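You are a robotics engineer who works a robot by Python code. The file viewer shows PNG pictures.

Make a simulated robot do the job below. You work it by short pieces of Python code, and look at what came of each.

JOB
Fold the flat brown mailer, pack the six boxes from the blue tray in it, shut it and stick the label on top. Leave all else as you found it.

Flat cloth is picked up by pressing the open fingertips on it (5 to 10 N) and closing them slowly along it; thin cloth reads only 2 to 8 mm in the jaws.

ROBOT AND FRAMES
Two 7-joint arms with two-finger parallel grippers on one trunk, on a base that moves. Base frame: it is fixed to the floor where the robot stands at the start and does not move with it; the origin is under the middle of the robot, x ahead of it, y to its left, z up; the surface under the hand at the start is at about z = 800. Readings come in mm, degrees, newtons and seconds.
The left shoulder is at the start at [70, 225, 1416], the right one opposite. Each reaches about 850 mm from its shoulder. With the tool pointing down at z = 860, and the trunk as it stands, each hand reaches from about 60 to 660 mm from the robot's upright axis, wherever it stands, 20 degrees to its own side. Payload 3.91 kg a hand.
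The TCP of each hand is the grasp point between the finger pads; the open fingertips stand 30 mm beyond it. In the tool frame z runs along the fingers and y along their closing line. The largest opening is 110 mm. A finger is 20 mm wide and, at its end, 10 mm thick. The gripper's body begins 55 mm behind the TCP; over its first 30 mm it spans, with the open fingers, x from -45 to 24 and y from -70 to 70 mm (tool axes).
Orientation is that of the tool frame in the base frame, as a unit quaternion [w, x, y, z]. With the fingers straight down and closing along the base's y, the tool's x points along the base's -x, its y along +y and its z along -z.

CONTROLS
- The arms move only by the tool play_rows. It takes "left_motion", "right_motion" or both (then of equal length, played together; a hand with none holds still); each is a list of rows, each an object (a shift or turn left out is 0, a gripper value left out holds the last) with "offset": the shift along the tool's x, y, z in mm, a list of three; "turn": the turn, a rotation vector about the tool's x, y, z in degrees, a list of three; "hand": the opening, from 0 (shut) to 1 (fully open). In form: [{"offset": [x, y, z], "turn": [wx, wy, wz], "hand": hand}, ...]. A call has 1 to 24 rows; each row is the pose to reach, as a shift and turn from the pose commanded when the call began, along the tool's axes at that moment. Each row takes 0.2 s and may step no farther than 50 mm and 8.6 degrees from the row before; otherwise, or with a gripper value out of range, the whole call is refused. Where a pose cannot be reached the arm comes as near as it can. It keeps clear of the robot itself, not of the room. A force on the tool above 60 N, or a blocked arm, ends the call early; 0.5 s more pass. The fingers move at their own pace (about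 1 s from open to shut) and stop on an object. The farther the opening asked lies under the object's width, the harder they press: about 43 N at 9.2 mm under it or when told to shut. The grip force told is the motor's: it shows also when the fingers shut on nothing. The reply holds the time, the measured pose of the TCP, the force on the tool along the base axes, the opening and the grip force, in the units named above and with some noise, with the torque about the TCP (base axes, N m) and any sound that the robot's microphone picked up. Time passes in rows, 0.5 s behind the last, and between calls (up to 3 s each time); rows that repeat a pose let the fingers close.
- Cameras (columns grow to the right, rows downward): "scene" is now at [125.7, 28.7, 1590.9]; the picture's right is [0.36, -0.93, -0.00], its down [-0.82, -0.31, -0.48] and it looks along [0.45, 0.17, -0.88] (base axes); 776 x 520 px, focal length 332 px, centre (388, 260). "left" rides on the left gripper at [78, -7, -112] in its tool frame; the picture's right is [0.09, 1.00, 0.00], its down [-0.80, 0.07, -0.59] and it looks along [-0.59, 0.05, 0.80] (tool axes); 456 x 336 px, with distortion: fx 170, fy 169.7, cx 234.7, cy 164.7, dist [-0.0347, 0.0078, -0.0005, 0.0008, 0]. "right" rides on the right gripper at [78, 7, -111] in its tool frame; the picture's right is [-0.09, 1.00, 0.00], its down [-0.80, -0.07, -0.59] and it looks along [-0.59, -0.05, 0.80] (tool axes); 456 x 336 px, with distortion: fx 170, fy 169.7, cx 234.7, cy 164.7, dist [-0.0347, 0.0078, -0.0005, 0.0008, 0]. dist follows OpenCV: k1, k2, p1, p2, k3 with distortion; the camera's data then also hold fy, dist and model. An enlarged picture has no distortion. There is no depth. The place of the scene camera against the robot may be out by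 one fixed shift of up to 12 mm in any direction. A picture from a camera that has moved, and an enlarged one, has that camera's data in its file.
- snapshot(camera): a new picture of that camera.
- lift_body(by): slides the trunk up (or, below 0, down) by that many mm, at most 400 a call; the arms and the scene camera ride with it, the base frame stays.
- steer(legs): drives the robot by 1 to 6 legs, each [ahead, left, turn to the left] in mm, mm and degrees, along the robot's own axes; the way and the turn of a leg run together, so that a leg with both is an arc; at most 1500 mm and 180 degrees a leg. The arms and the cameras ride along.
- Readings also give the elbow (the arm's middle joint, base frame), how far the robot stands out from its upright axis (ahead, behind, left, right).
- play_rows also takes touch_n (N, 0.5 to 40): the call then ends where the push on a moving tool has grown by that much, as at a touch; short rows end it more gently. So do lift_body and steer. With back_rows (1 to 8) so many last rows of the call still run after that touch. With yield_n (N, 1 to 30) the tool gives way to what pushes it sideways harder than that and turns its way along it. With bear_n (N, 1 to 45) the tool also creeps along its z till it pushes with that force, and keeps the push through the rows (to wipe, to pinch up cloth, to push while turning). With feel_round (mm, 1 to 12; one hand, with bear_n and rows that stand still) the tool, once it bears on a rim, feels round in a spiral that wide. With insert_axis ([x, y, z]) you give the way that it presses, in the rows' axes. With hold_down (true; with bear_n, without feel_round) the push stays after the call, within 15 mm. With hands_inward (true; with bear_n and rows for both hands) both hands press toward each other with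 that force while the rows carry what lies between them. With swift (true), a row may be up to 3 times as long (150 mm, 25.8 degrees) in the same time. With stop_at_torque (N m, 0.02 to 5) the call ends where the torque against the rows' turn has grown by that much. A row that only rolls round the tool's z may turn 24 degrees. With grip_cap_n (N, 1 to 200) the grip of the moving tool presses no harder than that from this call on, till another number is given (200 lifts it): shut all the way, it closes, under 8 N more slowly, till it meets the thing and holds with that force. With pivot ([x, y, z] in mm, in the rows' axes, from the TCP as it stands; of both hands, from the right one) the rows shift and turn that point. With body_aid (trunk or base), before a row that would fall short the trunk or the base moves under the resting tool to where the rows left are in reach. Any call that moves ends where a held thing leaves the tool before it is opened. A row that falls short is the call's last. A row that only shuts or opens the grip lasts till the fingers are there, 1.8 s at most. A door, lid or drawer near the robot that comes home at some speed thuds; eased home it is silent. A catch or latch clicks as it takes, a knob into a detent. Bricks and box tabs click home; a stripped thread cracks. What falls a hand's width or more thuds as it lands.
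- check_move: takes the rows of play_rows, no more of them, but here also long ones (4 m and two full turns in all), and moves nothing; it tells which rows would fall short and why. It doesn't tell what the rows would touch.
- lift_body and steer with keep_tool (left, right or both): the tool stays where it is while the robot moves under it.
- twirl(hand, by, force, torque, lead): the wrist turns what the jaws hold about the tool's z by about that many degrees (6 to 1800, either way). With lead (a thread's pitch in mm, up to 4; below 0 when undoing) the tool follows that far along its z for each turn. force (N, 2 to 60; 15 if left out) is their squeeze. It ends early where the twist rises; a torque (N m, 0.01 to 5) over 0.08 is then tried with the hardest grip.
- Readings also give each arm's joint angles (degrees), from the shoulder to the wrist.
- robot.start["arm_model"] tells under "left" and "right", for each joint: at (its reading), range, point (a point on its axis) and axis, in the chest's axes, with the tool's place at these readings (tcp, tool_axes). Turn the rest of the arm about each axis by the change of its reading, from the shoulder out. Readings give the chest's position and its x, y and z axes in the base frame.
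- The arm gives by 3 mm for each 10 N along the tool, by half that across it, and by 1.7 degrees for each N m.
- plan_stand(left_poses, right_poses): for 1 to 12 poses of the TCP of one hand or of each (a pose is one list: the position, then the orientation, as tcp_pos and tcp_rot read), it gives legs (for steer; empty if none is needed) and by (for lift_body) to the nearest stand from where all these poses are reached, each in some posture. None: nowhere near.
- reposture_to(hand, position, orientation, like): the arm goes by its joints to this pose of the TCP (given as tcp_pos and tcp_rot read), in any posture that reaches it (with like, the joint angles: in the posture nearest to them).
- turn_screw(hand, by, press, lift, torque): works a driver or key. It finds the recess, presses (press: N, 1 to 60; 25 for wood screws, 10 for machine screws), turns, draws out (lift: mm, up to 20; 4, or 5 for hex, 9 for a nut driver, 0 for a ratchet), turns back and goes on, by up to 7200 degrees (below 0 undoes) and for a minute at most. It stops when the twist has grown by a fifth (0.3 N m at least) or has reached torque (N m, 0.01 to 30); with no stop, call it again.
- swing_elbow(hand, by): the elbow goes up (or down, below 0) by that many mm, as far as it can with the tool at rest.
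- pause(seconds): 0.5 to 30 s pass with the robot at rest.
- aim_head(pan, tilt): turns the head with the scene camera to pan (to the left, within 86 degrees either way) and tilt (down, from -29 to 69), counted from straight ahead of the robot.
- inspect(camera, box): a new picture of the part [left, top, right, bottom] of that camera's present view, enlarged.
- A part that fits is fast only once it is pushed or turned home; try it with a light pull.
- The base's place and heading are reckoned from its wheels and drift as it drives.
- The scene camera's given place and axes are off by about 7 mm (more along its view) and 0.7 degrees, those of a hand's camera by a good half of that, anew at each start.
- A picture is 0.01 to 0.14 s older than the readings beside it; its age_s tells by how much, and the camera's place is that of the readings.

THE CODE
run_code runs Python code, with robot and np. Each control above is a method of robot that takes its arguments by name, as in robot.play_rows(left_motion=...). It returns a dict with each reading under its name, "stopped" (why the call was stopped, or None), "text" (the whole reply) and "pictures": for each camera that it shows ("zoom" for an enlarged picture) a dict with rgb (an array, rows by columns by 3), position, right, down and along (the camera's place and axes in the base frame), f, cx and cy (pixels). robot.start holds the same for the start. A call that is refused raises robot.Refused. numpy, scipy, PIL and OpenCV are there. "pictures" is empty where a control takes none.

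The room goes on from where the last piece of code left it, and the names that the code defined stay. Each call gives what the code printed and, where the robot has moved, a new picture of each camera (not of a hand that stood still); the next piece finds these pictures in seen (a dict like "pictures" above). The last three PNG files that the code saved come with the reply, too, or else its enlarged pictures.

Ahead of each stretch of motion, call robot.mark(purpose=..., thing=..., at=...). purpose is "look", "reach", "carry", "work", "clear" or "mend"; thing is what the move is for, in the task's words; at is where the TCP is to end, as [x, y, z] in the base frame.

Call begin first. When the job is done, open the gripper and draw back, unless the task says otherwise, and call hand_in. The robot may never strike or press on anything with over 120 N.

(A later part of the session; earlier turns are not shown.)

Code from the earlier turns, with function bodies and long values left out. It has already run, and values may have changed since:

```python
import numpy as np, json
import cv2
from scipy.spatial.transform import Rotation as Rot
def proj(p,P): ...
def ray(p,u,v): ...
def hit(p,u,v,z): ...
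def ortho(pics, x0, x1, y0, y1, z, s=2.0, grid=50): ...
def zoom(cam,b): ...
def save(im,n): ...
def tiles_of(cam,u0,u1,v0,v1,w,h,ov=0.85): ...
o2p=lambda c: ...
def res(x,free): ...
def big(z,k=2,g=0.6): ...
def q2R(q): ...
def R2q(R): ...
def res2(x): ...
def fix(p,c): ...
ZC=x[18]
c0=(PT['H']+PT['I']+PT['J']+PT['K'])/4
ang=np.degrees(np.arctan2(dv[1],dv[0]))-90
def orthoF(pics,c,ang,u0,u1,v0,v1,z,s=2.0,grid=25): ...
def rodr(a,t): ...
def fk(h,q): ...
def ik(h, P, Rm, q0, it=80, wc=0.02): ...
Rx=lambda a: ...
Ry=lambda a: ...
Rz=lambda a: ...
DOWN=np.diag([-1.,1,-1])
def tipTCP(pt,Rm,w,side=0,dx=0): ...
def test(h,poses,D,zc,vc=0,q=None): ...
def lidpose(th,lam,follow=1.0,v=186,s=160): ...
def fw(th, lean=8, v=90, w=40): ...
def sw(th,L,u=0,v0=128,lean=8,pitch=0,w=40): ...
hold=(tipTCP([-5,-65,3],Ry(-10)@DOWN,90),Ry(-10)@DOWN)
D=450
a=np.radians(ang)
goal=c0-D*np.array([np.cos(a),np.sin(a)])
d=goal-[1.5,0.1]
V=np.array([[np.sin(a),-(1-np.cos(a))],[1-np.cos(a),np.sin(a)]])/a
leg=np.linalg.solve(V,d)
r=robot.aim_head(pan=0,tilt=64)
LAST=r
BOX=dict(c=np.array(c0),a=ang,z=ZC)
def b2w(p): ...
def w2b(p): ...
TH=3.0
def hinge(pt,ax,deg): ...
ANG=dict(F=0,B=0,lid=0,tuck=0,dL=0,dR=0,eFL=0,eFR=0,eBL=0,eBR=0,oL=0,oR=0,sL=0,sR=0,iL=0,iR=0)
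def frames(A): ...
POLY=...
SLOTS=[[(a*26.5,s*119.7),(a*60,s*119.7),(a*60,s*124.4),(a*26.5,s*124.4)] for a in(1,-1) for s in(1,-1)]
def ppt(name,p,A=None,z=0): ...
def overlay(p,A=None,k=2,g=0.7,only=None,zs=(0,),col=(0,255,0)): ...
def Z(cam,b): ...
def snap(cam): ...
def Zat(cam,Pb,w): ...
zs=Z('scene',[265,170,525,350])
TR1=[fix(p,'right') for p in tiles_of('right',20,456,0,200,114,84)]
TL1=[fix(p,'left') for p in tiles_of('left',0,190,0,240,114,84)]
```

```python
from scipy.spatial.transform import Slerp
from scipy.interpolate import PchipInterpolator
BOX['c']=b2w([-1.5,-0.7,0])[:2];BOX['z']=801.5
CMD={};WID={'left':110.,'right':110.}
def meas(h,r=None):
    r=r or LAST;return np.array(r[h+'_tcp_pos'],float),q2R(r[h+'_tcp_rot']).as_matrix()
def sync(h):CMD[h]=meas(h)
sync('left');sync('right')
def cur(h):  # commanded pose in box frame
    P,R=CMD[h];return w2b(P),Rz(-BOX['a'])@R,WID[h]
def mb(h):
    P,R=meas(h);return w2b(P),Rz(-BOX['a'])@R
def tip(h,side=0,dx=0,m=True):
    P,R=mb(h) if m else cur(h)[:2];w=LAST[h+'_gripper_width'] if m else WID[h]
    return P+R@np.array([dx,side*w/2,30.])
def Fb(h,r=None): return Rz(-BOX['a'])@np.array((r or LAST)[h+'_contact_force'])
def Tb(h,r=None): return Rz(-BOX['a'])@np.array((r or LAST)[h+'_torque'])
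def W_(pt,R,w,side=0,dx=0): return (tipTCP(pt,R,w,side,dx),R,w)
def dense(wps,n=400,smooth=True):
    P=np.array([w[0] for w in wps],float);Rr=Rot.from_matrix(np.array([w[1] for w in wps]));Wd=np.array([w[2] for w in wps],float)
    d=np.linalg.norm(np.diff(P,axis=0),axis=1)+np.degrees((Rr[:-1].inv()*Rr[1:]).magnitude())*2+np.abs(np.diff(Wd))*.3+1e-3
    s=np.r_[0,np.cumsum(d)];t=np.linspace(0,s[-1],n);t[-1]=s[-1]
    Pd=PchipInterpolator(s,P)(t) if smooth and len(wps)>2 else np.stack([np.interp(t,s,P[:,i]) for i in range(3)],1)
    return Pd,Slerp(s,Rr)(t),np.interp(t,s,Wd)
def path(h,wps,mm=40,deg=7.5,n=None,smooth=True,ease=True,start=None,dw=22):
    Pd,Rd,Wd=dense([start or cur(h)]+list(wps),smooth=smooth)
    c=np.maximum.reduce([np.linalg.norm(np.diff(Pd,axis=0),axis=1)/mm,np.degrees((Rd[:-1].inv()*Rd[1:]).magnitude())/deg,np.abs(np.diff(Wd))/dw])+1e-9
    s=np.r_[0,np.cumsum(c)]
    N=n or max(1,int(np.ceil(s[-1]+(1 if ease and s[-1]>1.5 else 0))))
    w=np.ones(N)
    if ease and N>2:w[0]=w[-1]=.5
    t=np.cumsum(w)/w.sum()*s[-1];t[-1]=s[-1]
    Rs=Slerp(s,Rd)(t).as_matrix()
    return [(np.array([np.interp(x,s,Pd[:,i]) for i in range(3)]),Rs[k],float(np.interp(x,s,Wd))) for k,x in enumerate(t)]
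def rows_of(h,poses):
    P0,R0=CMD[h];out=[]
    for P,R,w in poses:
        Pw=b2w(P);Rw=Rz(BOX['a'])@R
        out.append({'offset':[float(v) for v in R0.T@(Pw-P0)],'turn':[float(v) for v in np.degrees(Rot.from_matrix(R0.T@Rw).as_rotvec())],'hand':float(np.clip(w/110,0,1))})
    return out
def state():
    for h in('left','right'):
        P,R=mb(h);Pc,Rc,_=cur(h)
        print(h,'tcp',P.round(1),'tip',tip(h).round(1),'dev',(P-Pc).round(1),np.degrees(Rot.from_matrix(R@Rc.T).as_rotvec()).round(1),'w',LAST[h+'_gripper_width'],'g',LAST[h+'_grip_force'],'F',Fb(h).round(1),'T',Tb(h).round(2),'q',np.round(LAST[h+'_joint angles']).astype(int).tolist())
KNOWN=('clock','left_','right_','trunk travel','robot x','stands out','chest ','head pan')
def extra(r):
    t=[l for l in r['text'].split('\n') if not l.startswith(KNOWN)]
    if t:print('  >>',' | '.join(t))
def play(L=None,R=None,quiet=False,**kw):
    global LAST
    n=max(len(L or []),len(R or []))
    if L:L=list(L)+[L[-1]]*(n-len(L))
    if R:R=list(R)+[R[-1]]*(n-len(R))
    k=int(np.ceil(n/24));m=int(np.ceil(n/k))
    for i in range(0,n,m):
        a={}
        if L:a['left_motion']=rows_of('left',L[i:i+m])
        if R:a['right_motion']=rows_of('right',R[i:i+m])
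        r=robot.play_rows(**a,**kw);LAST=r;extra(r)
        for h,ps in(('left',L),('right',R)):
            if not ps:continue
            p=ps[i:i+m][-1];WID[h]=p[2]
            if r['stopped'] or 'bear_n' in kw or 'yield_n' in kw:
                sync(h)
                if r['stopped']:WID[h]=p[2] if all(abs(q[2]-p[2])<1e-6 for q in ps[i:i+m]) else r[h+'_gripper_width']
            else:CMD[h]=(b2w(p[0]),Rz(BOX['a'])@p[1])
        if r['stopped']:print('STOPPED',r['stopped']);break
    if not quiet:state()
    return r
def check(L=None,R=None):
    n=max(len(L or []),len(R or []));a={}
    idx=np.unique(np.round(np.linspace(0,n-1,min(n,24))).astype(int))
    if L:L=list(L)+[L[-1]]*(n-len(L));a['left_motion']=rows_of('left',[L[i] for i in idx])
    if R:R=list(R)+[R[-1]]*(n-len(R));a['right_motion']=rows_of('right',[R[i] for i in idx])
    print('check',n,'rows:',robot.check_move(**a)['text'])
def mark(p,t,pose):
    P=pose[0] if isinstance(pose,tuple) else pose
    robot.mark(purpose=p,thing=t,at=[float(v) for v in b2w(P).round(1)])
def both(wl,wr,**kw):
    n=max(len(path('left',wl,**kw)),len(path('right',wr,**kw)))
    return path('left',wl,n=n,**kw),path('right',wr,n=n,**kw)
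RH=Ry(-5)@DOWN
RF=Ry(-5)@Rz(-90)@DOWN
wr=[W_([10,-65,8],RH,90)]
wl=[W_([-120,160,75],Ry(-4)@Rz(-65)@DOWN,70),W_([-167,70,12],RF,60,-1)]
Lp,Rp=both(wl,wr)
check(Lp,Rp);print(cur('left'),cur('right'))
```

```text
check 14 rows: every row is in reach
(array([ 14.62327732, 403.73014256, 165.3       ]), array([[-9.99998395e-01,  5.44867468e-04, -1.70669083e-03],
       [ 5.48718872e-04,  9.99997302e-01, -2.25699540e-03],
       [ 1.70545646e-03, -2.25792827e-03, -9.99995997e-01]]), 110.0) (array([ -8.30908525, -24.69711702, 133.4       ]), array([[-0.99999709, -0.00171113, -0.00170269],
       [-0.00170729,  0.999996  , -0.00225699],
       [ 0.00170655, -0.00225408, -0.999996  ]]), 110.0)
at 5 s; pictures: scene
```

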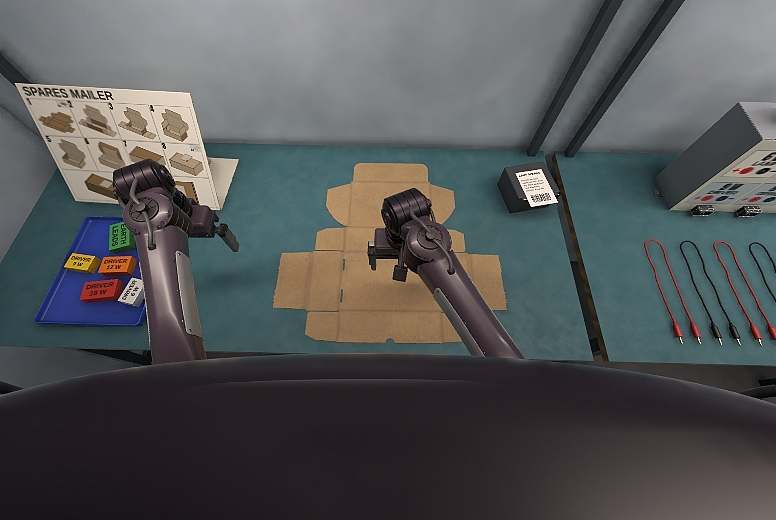

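```python
mark('reach','mailer front wall',wl[-1])
play(Lp,Rp)
mark('work','mailer floor (hold it down)',W_([10,-65,0],RH,90))
r=play(None,[cur('right')]*3,bear_n=28,hold_down=True)
print(r['text'])
save(overlay(Zat('left',[-160,70,0],150),k=3),'a')
```

```text
>> left joints allow a turn about the tool's z of: [260.0, -130.0] | right joints allow a turn about the tool's z of: [50.0, -340.0]
left tcp [-140.5   69.2   45.1] tip [-137.7   69.4   15.2] dev [-0.7 -0.8  0.6] [ 0.4 -0.3  0.2] w 60.1 g 0.1 F [0.2 0.8 0.4] T [-0.02  0.    0.  ] q [-10, 17, -40, 97, -9, -75, -38]
right tcp [  4.9 -63.7  37.9] tip [  7.5 -63.7   8. ] dev [-2.5  1.3  0. ] [-0.1  0.1  0.2] w 90.0 g 0.2 F [ 0.5 -0.5 -0.3] T [-0.02 -0.01  0.01] q [6, -1, -25, 73, 2, -74, 23]
  >> right joints allow a turn about the tool's z of: [40.0, -340.0]
left tcp [-141.    69.2   46.7] tip [-138.1   69.3   16.8] dev [-1.2 -0.8  2.2] [ 0.3 -0.4  0.2] w 60.1 g 0.0 F [-0.1 -0.4  0.4] T [ 0.01  0.03 -0.01] q [-10, 16, -40, 97, -9, -75, -39]
right tcp [  5.7 -64.   31.7] tip [  8.2 -64.    1.8] dev [0. 0. 0.] [0. 0. 0.] w 90.0 g 0.0 F [-7.9 -2.5 24.1] T [-0.07  0.45  0.04] q [7, -2, -24, 70, 1, -73, 23]
clock: 9.8
left_tcp_pos: [482.5, 332.5, 848.2]
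left_tcp_rot: [0.036, 0.796, 0.604, 0.031]
left_contact_force: [-0.2, -0.4, 0.4]
left_mean force: [-0.01, -0.09, 0.07]
left_torque: [0.02, 0.03, -0.01]
left_gripper_width: 60.1
left_grip_force: 0.0
left_joint angles: [-9.7, 16.4, -39.5, 96.8, -9.4, -74.9, -38.6]
left_elbow: [280.4, 632.4, 1125.0]
right_tcp_pos: [587.3, 164.4, 833.2]
right_tcp_rot: [0.04, 0.135, 0.99, -0.006]
right_contact_force: [-8.3, -0.2, 24.1]
right_mean force: [-3.9, -0.49, 11.21]
right_still pressing with: 28
right_torque: [0.06, 0.45, 0.04]
right_gripper_width: 90.0
right_grip_force: 0.0
right_joint angles: [7.2, -1.6, -24.3, 70.1, 1.3, -73.1, 23.0]
right_elbow: [231.1, 117.3, 1120.8]
right joints allow a turn about the tool's z of: [40.0, -340.0]
trunk travel left (down, up): [-911.0, 29.0]
robot x, y, heading: [164.0, 357.9, -15.8]
stands out: [498.0, 265.0, 372.0, 284.0]
chest position: [163.8, 355.3, 1416.1]
chest axes: [[0.9624, -0.2717, 0.0014], [0.2717, 0.9624, -0.0004], [-0.0012, 0.0007, 1.0]]
head pan, tilt: [-0.1, 64.0]
at 10 s; pictures: scene, right, left, a.png
```

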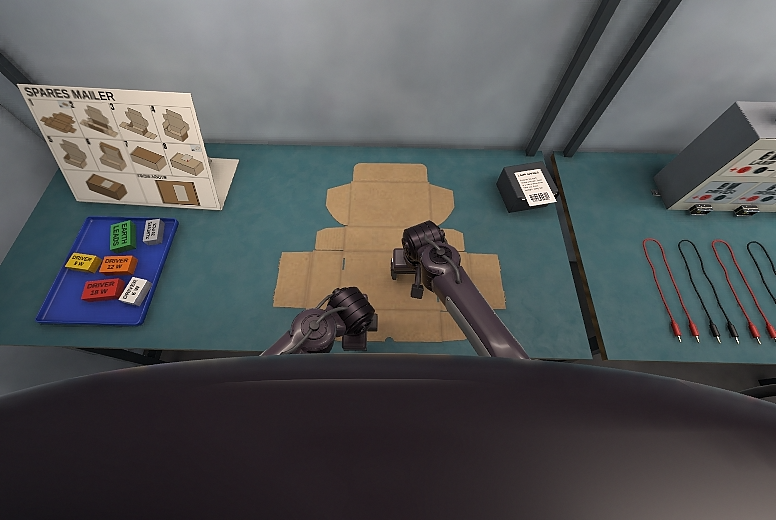

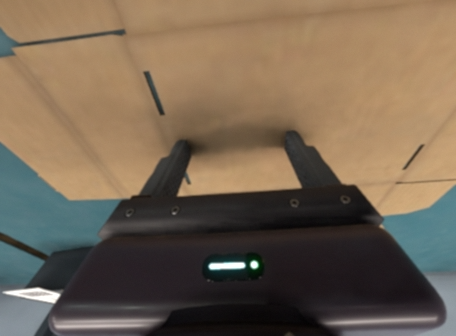

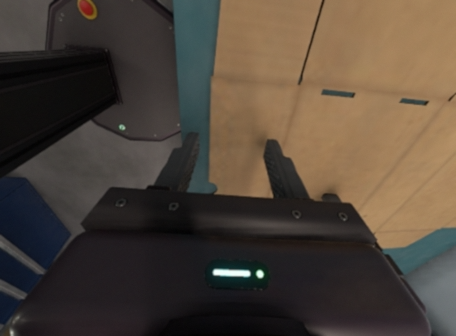

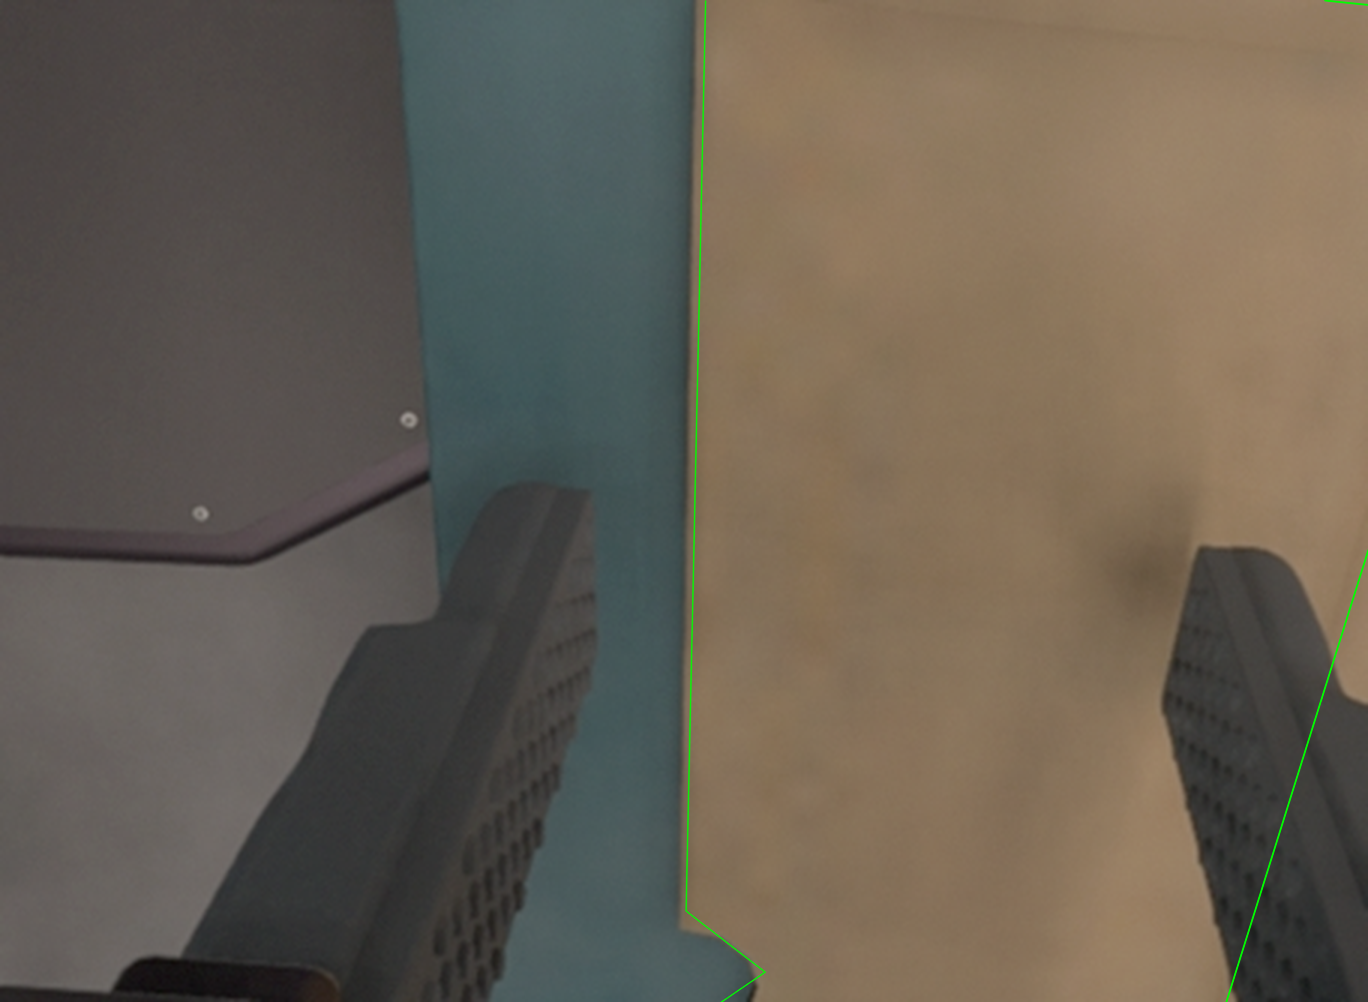

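```python
BOX['z']=802.4
print(tip('left',-1),tip('left',-1,m=False))
tg=W_([-164.5,70,-7],RF,60,-1)
mark('reach','mailer front wall',tg)
r=play(path('left',[W_([-164.5,70,2],RF,60,-1),tg],mm=4,ease=False,smooth=False),touch_n=2.5)
print(tip('left',-1),tip('left',1));print([l for l in r['text'].split('\n') if 'force' in l or 'press' in l])
save(overlay(Zat('left',[-160,70,0],80),k=3,zs=(0,-3)),'a')
```

```text
[-168.03858583   69.23816711   13.08974936] [-167.    70.    11.1]
  >> left joints allow a turn about the tool's z of: [260.0, -120.0] | stopped in row 5 (left hand): the force on the tool changed by as much as was asked; the commanded pose now lies on the row's line, as far along as the tool got
STOPPED stopped in row 5 (left hand): the force on the tool changed by as much as was asked; the commanded pose now lies on the row's line, as far along as the tool got
left tcp [-138.5   68.1   30.9] tip [-135.6   68.3    1. ] dev [0. 0. 0.] [0. 0. 0.] w 60.1 g 0.0 F [0.2 0.5 0.8] T [-0.01  0.01 -0.01] q [-8, 16, -40, 94, -9, -73, -38]
right tcp [  5.9 -64.   30.7] tip [  8.1 -64.    0.8] dev [ 0.1 -0.1 -0.1] [0.1 0.4 0. ] w 90.0 g 0.0 F [-10.4  -2.3  26.7] T [-0.02  0.48 -0.01] q [7, -2, -24, 70, 1, -73, 23]
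[-165.55431367   68.17590923   -1.81025064] [-105.7247676    68.39079239    3.88090416]
['left_contact_force: [0.3, 0.4, 0.8]', 'left_grip_force: 0.0', 'right_contact_force: [-10.6, 0.6, 26.7]', 'right_still pressing with: 28', 'right_grip_force: 0.0', "stopped in row 5 (left hand): the force on the tool changed by as much as was asked; the commanded pose now lies on the row's line, as far along as the tool got"]
at 11 s; pictures: scene, left, a.png
```

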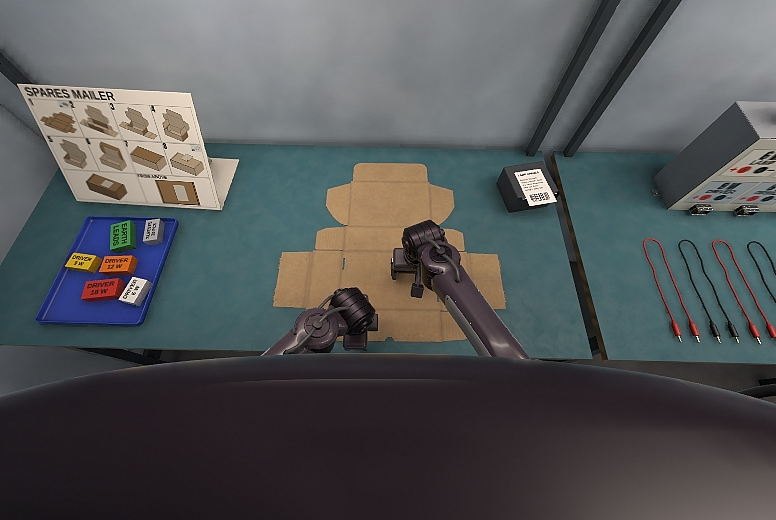

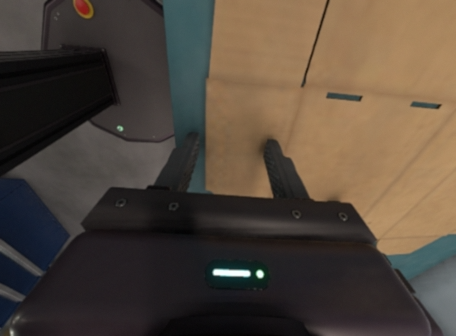

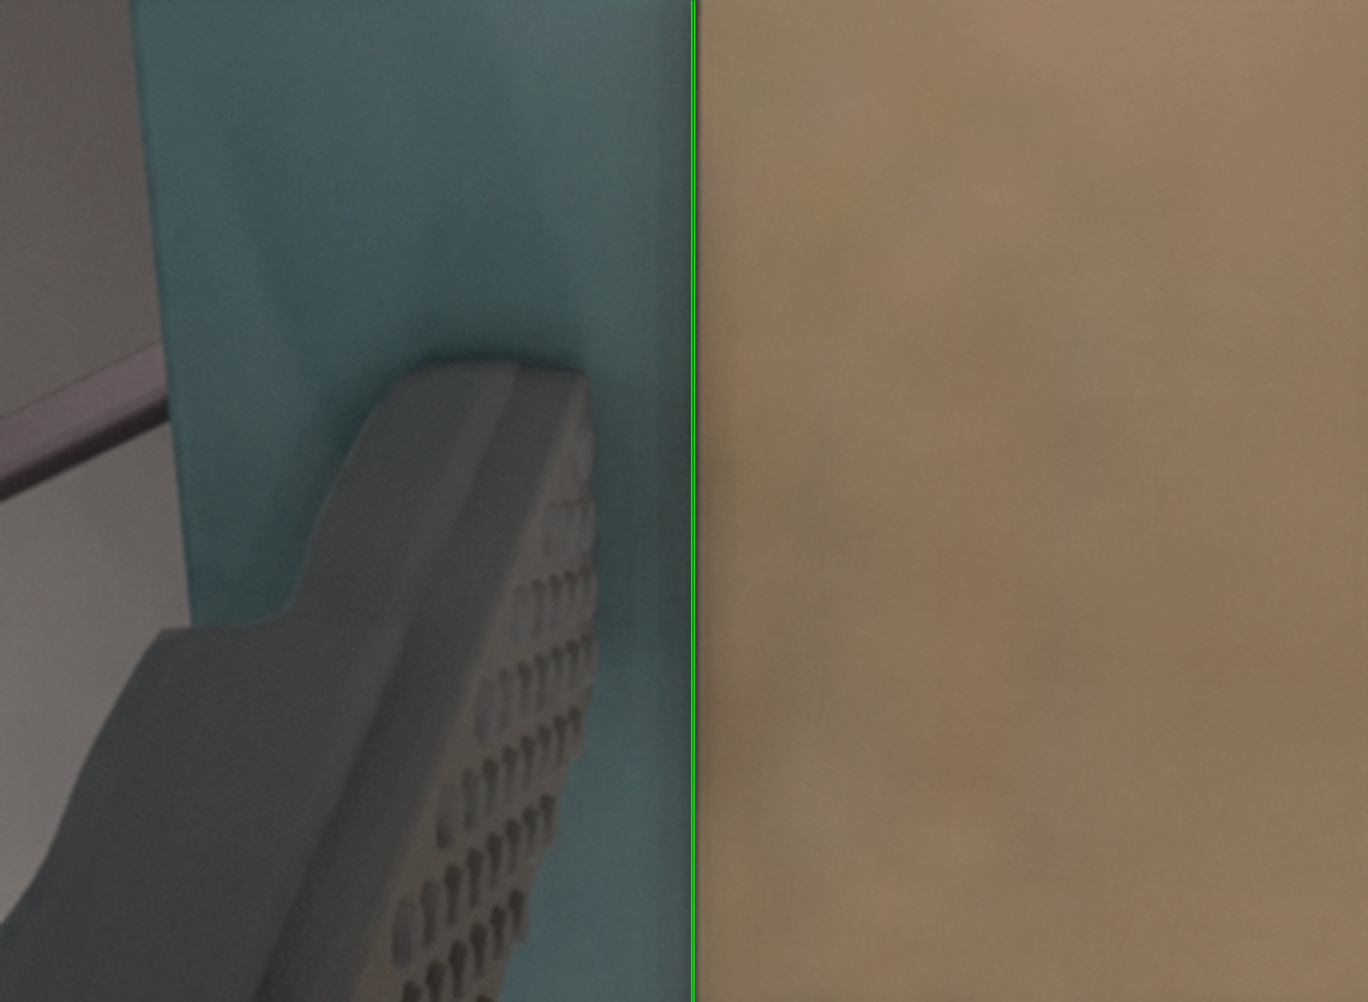

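```python
P,R,w=cur('left')
tg=(P+[10.5,0,0.1],R,w)
mark('work','mailer front wall',tg)
r=play(path('left',[tg],mm=4,ease=False))
print(tip('left',-1))
save(overlay(Zat('left',[-160,70,0],120),k=3,zs=(0,)),'a')
```

```text
>> left joints allow a turn about the tool's z of: [260.0, -120.0]
left tcp [-132.8   67.    30.2] tip [-130.3   67.2    0.3] dev [-4.8 -1.1 -0.8] [-0.   0.7 -0.1] w 61.3 g 3.8 F [-6.1  0.   0.9] T [-0.01  0.27  0.01] q [-8, 14, -39, 92, -11, -74, -39]
right tcp [  5.7 -64.   30.7] tip [  8.1 -63.9   0.8] dev [ 0.   0.  -0.1] [0.1 0.1 0. ] w 90.0 g 0.0 F [-8.  -2.7 27.2] T [-0.05  0.41  0.03] q [7, -2, -24, 70, 1, -73, 23]
[-160.85447618   67.12587886   -2.21188099]
at 12 s; pictures: scene, left, a.png
```

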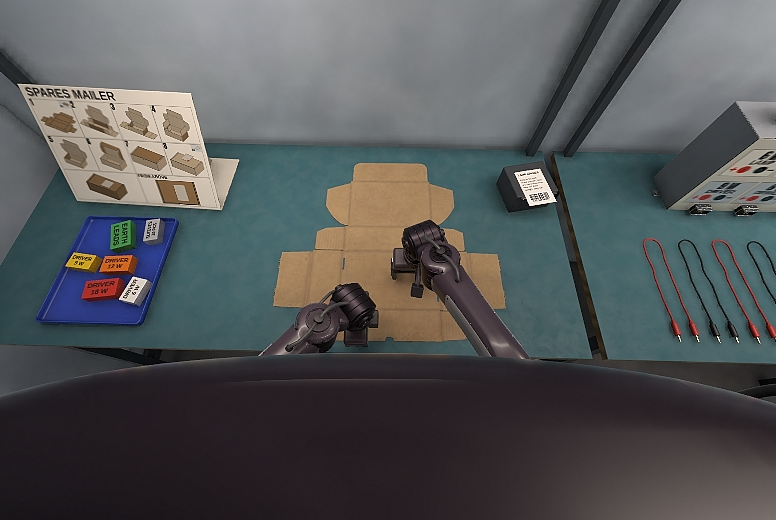

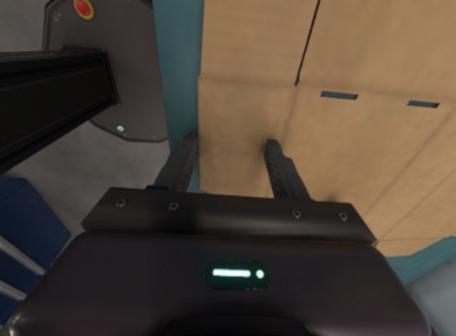

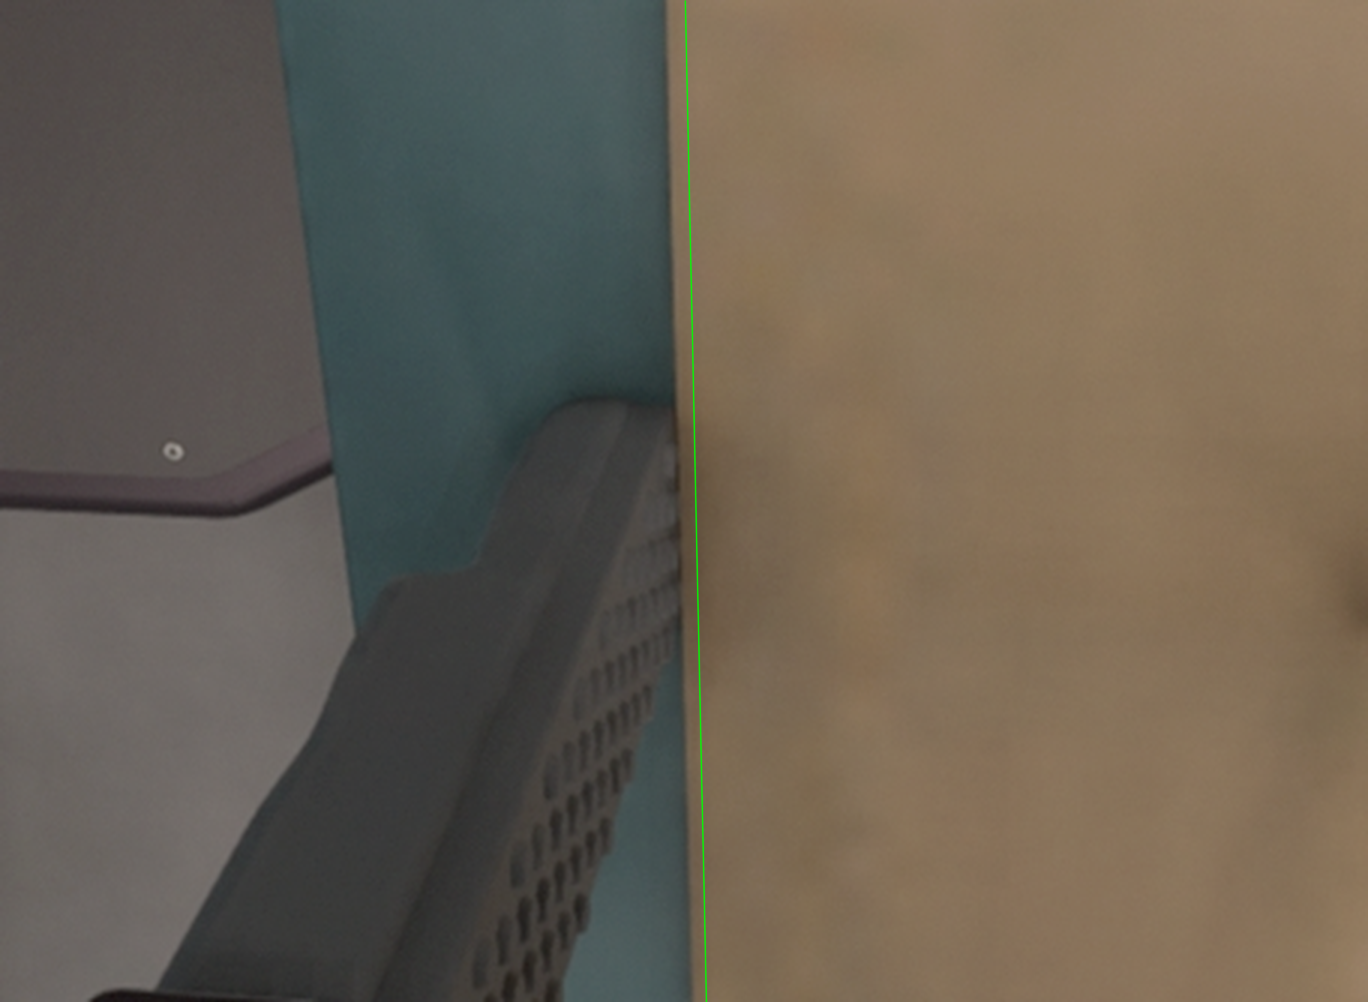

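```python
t0=tip('left',-1,m=False);print(t0)
Rc=cur('left')[1]
def arcF(th,rad,lean,v,w=60):
    pt=np.array([-81.5-rad*np.cos(np.radians(th)),v,-1.6+rad*np.sin(np.radians(th))])
    return W_(pt,Ry(-lean)@Rc,w,-1)
r0=-81.5-t0[0]
Lp=[arcF(th,r0+1.2*th/50,10*th/50,t0[1]) for th in (2,6,12,19,26,33,40,46,50)]
mark('work','mailer front wall',Lp[-1])
r=play(Lp)
print(tip('left',-1))
ANG['F']=50
save(overlay(Z('left',[100,20,400,240]),k=3,zs=(0,)),'a')
```

```text
[-155.00453867   68.176088     -1.7055159 ]
  >> left joints allow a turn about the tool's z of: [270.0, -150.0]
left tcp [-106.1   69.8   91.5] tip [-98.2  69.8  62.6] dev [ 2.5  1.7 -1. ] [-0.4  0.1 -0.1] w 60.1 g 0.1 F [0.3 0.5 0.9] T [-0.01  0.03 -0.05] q [-4, 24, -47, 104, -3, -74, -35]
right tcp [  6.1 -64.   30.7] tip [  8.4 -64.    0.8] dev [ 0.3 -0.  -0.1] [-0.   0.2 -0.1] w 90.0 g 0.0 F [-8.3 -1.7 28.7] T [-0.04  0.47  0.04] q [7, -2, -24, 70, 1, -73, 23]
[-127.15113387   69.66803077   54.61585811]
at 15 s; pictures: scene, left, a.png
```

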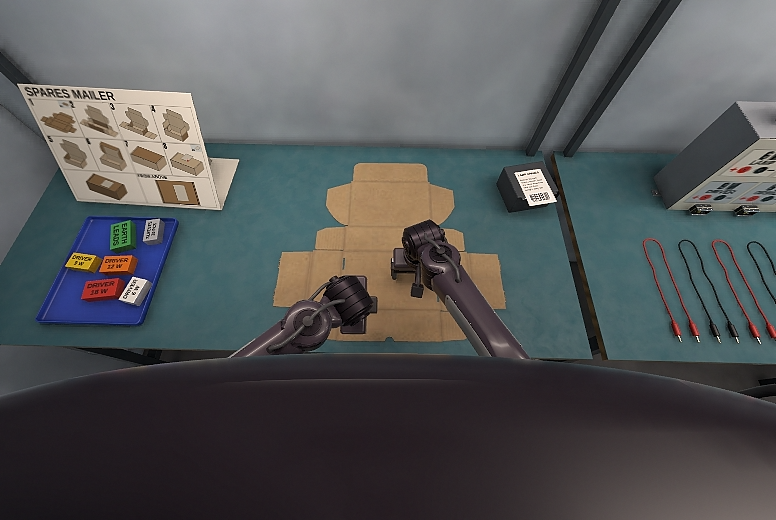

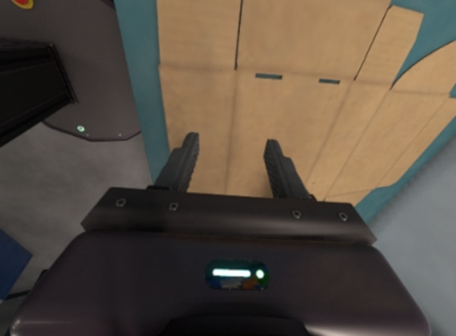

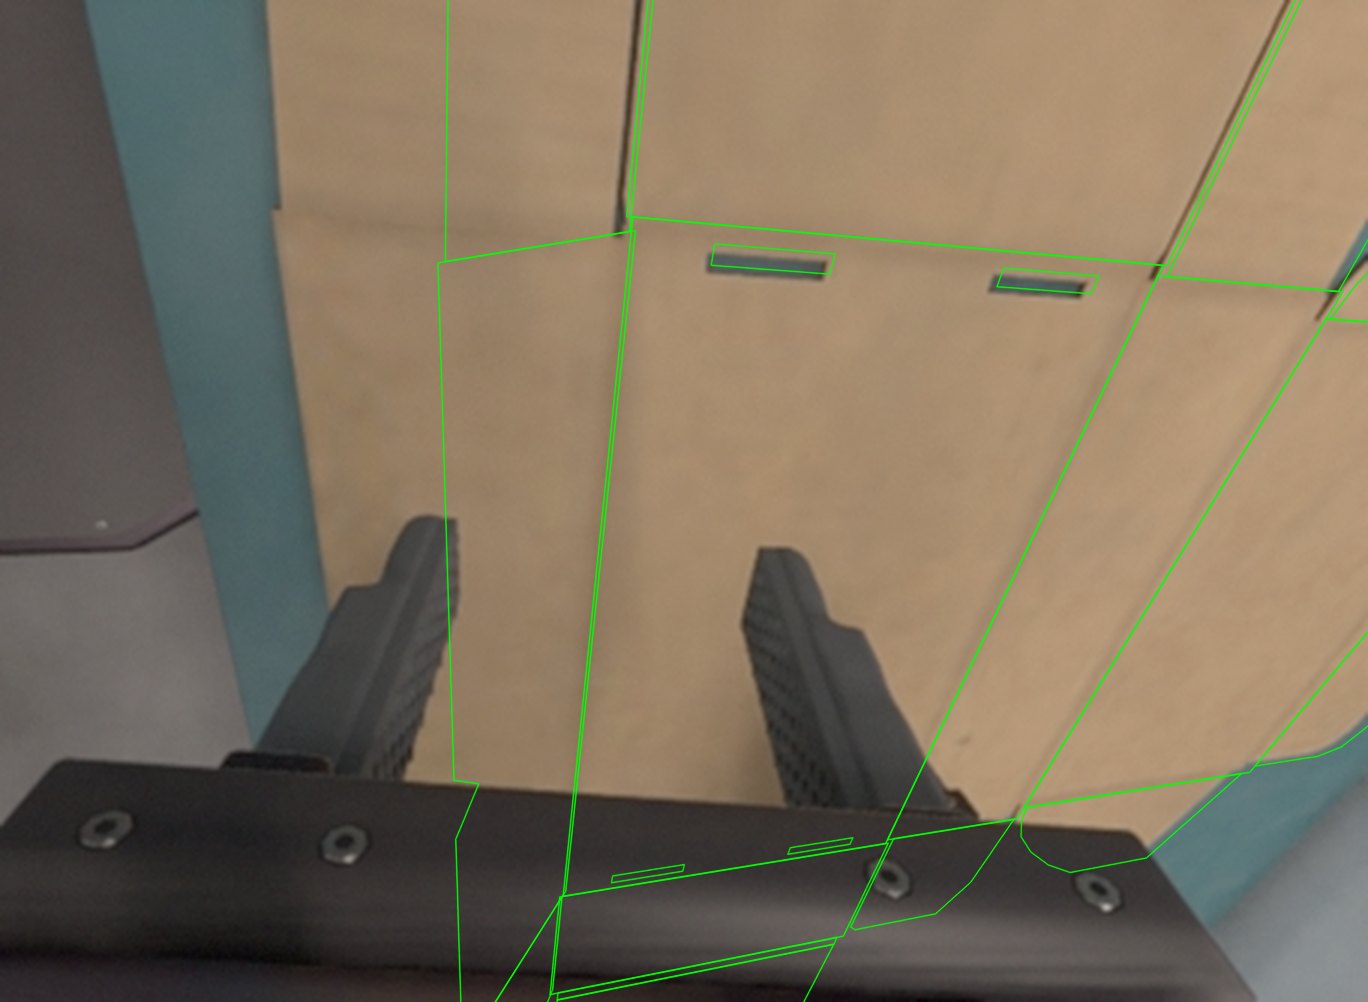

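```python
ANG['F']=0
z1=Z('left',[120,0,260,103]);z2=Z('scene',[370,300,480,360]);z3=Z('right',[0,0,160,118])
save(overlay(z1,k=3),'a');save(overlay(z2,k=2),'b');save(overlay(z3,k=3),'c')
```

```text
at 15 s; pictures: a.png, b.png, c.png
```

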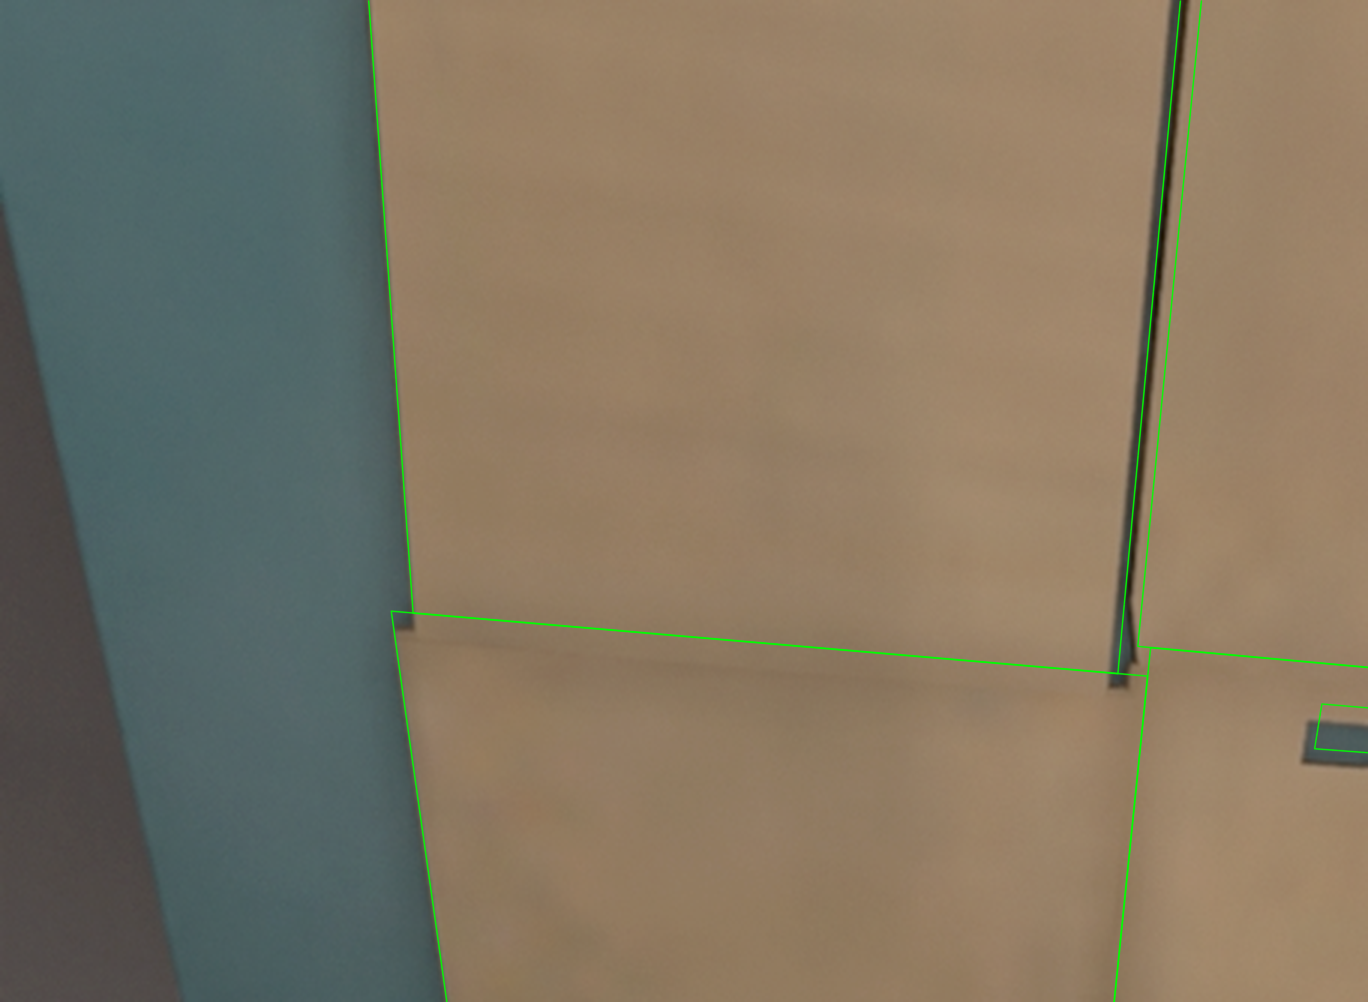

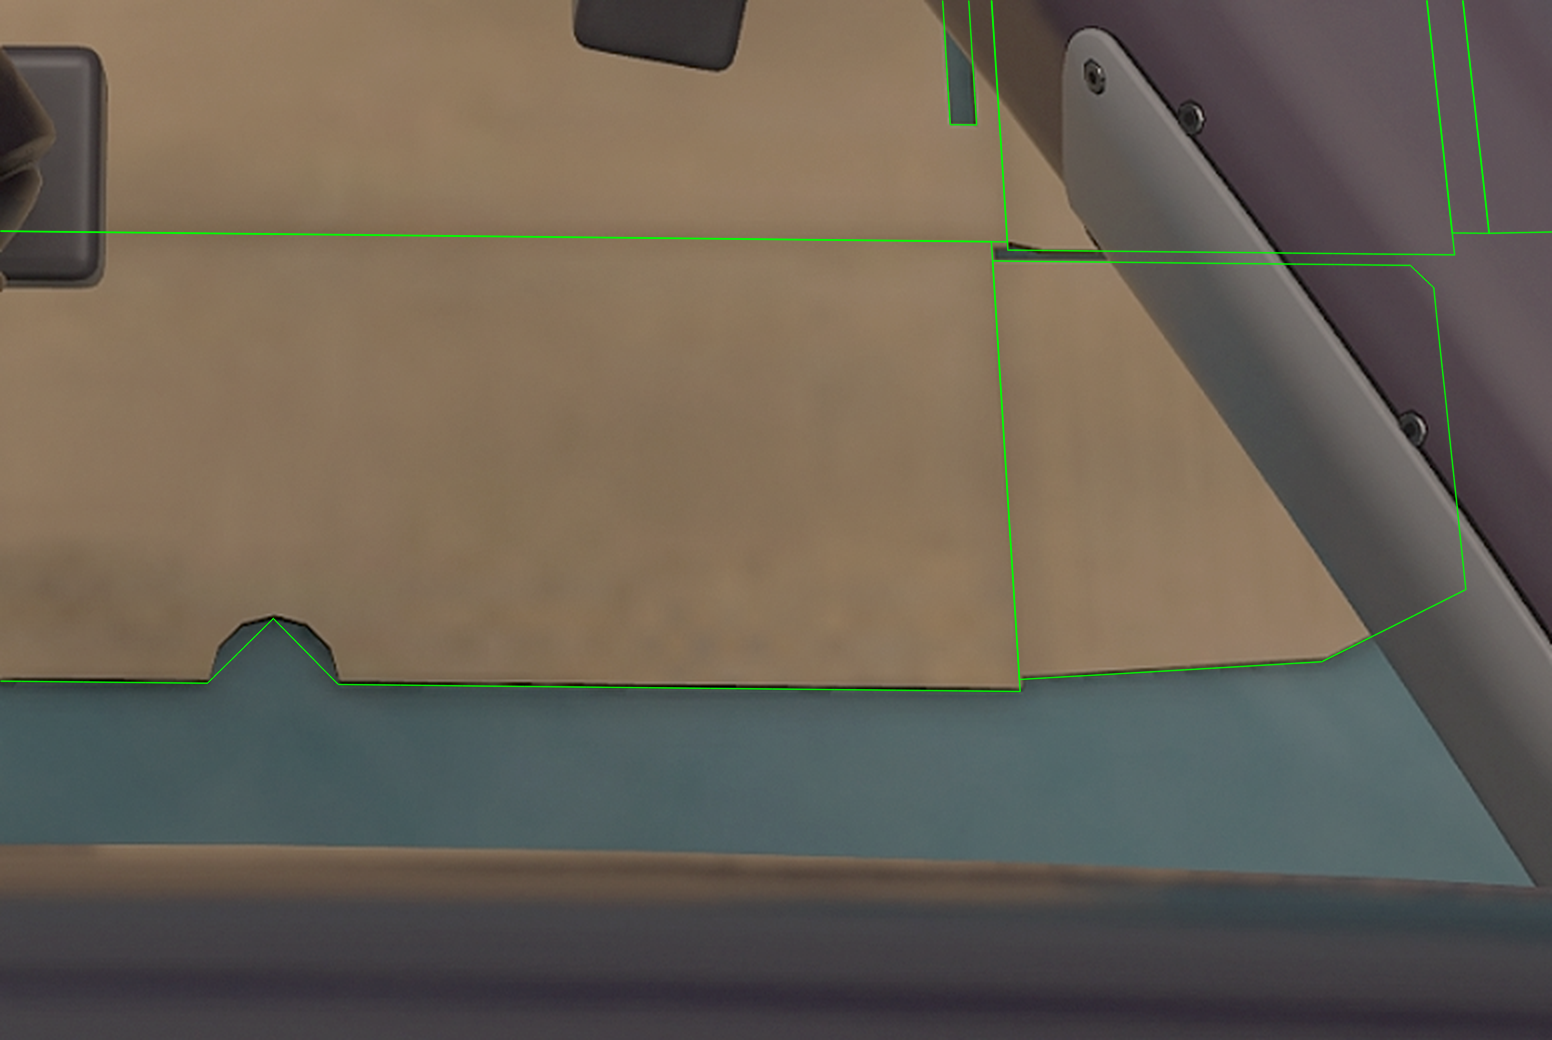

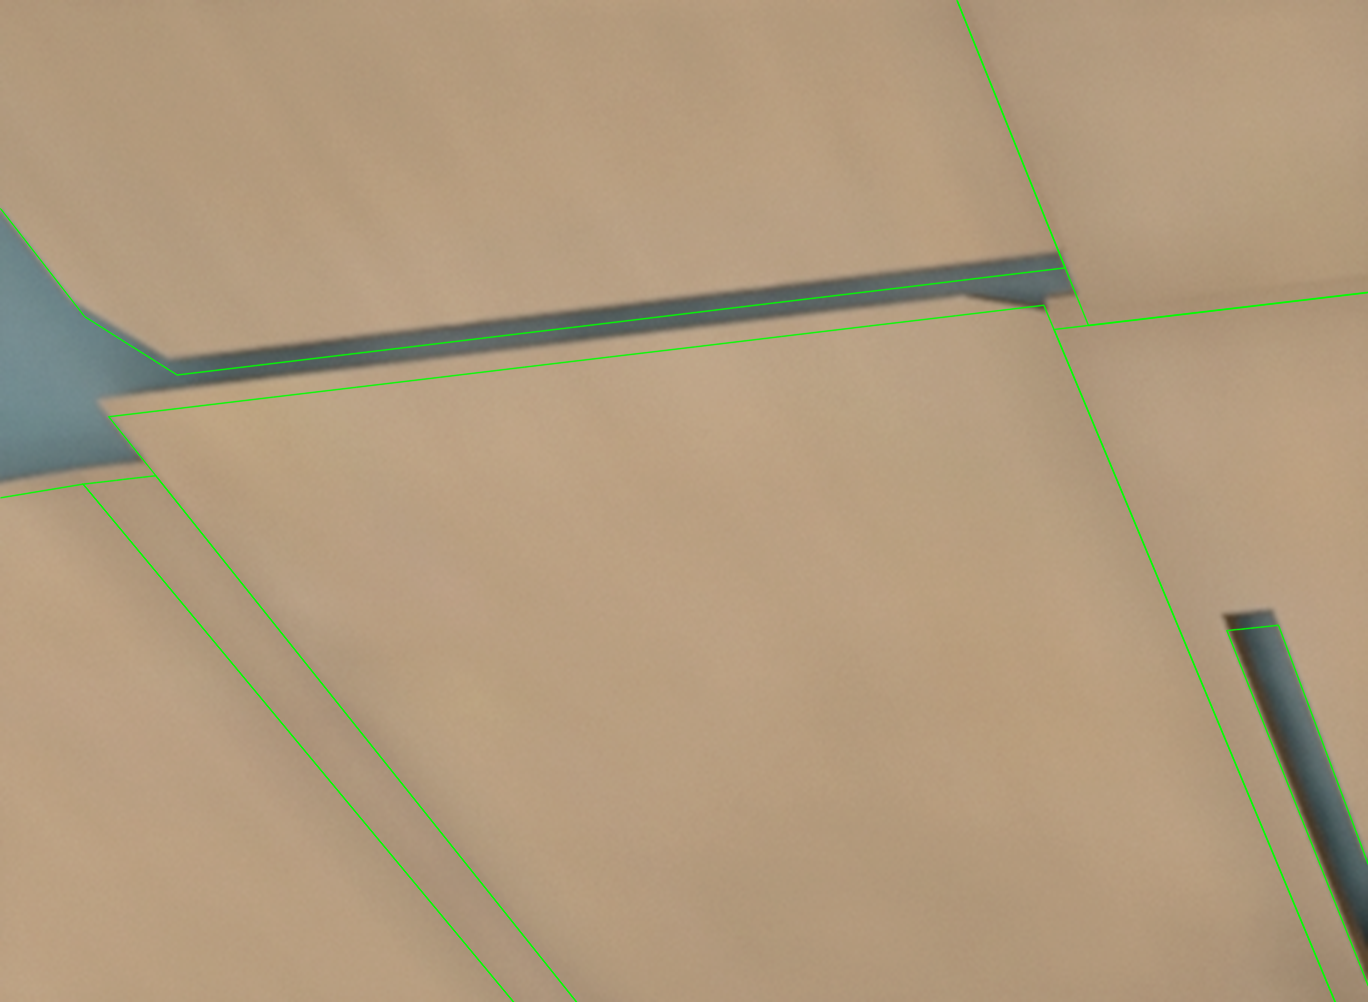

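```python
RF2=Ry(-3)@Rz(-90)@DOWN
wl=[W_([-158,68,25],Ry(-8)@Rz(-90)@DOWN,75,-1),W_([-166,68,6],RF2,80,-1),W_([-166,68,-1.9],RF2,80,-1)]
mark('mend','mailer front wall',wl[-1])
r=play(path('left',wl,mm=16))
print(tip('left',-1),tip('left',1))
save(overlay(Zat('left',[-160,70,0],120),k=3,zs=(0,)),'a')
```

```text
>> left joints allow a turn about the tool's z of: [260.0, -120.0]
left tcp [-124.3   69.3   29.3] tip [-122.8   69.1   -0.7] dev [ 3.4  1.3 -0.9] [-0.4  0.2 -0.1] w 82.6 g 0.1 F [ 1.5 -0.7  1.6] T [-0.01  0.04  0.02] q [-8, 12, -34, 91, -14, -75, -40]
right tcp [  6.1 -64.   30.7] tip [  8.4 -64.    0.8] dev [ 0.3 -0.  -0.1] [-0.   0.2 -0.1] w 90.0 g 0.1 F [-9.3 -1.6 27.9] T [-0.02  0.55  0.04] q [7, -2, -24, 70, 1, -73, 23]
[-164.03684141   69.16173745   -2.70947755] [-81.53847745  69.0335737    1.38484992]
at 17 s; pictures: scene, left, a.png
```

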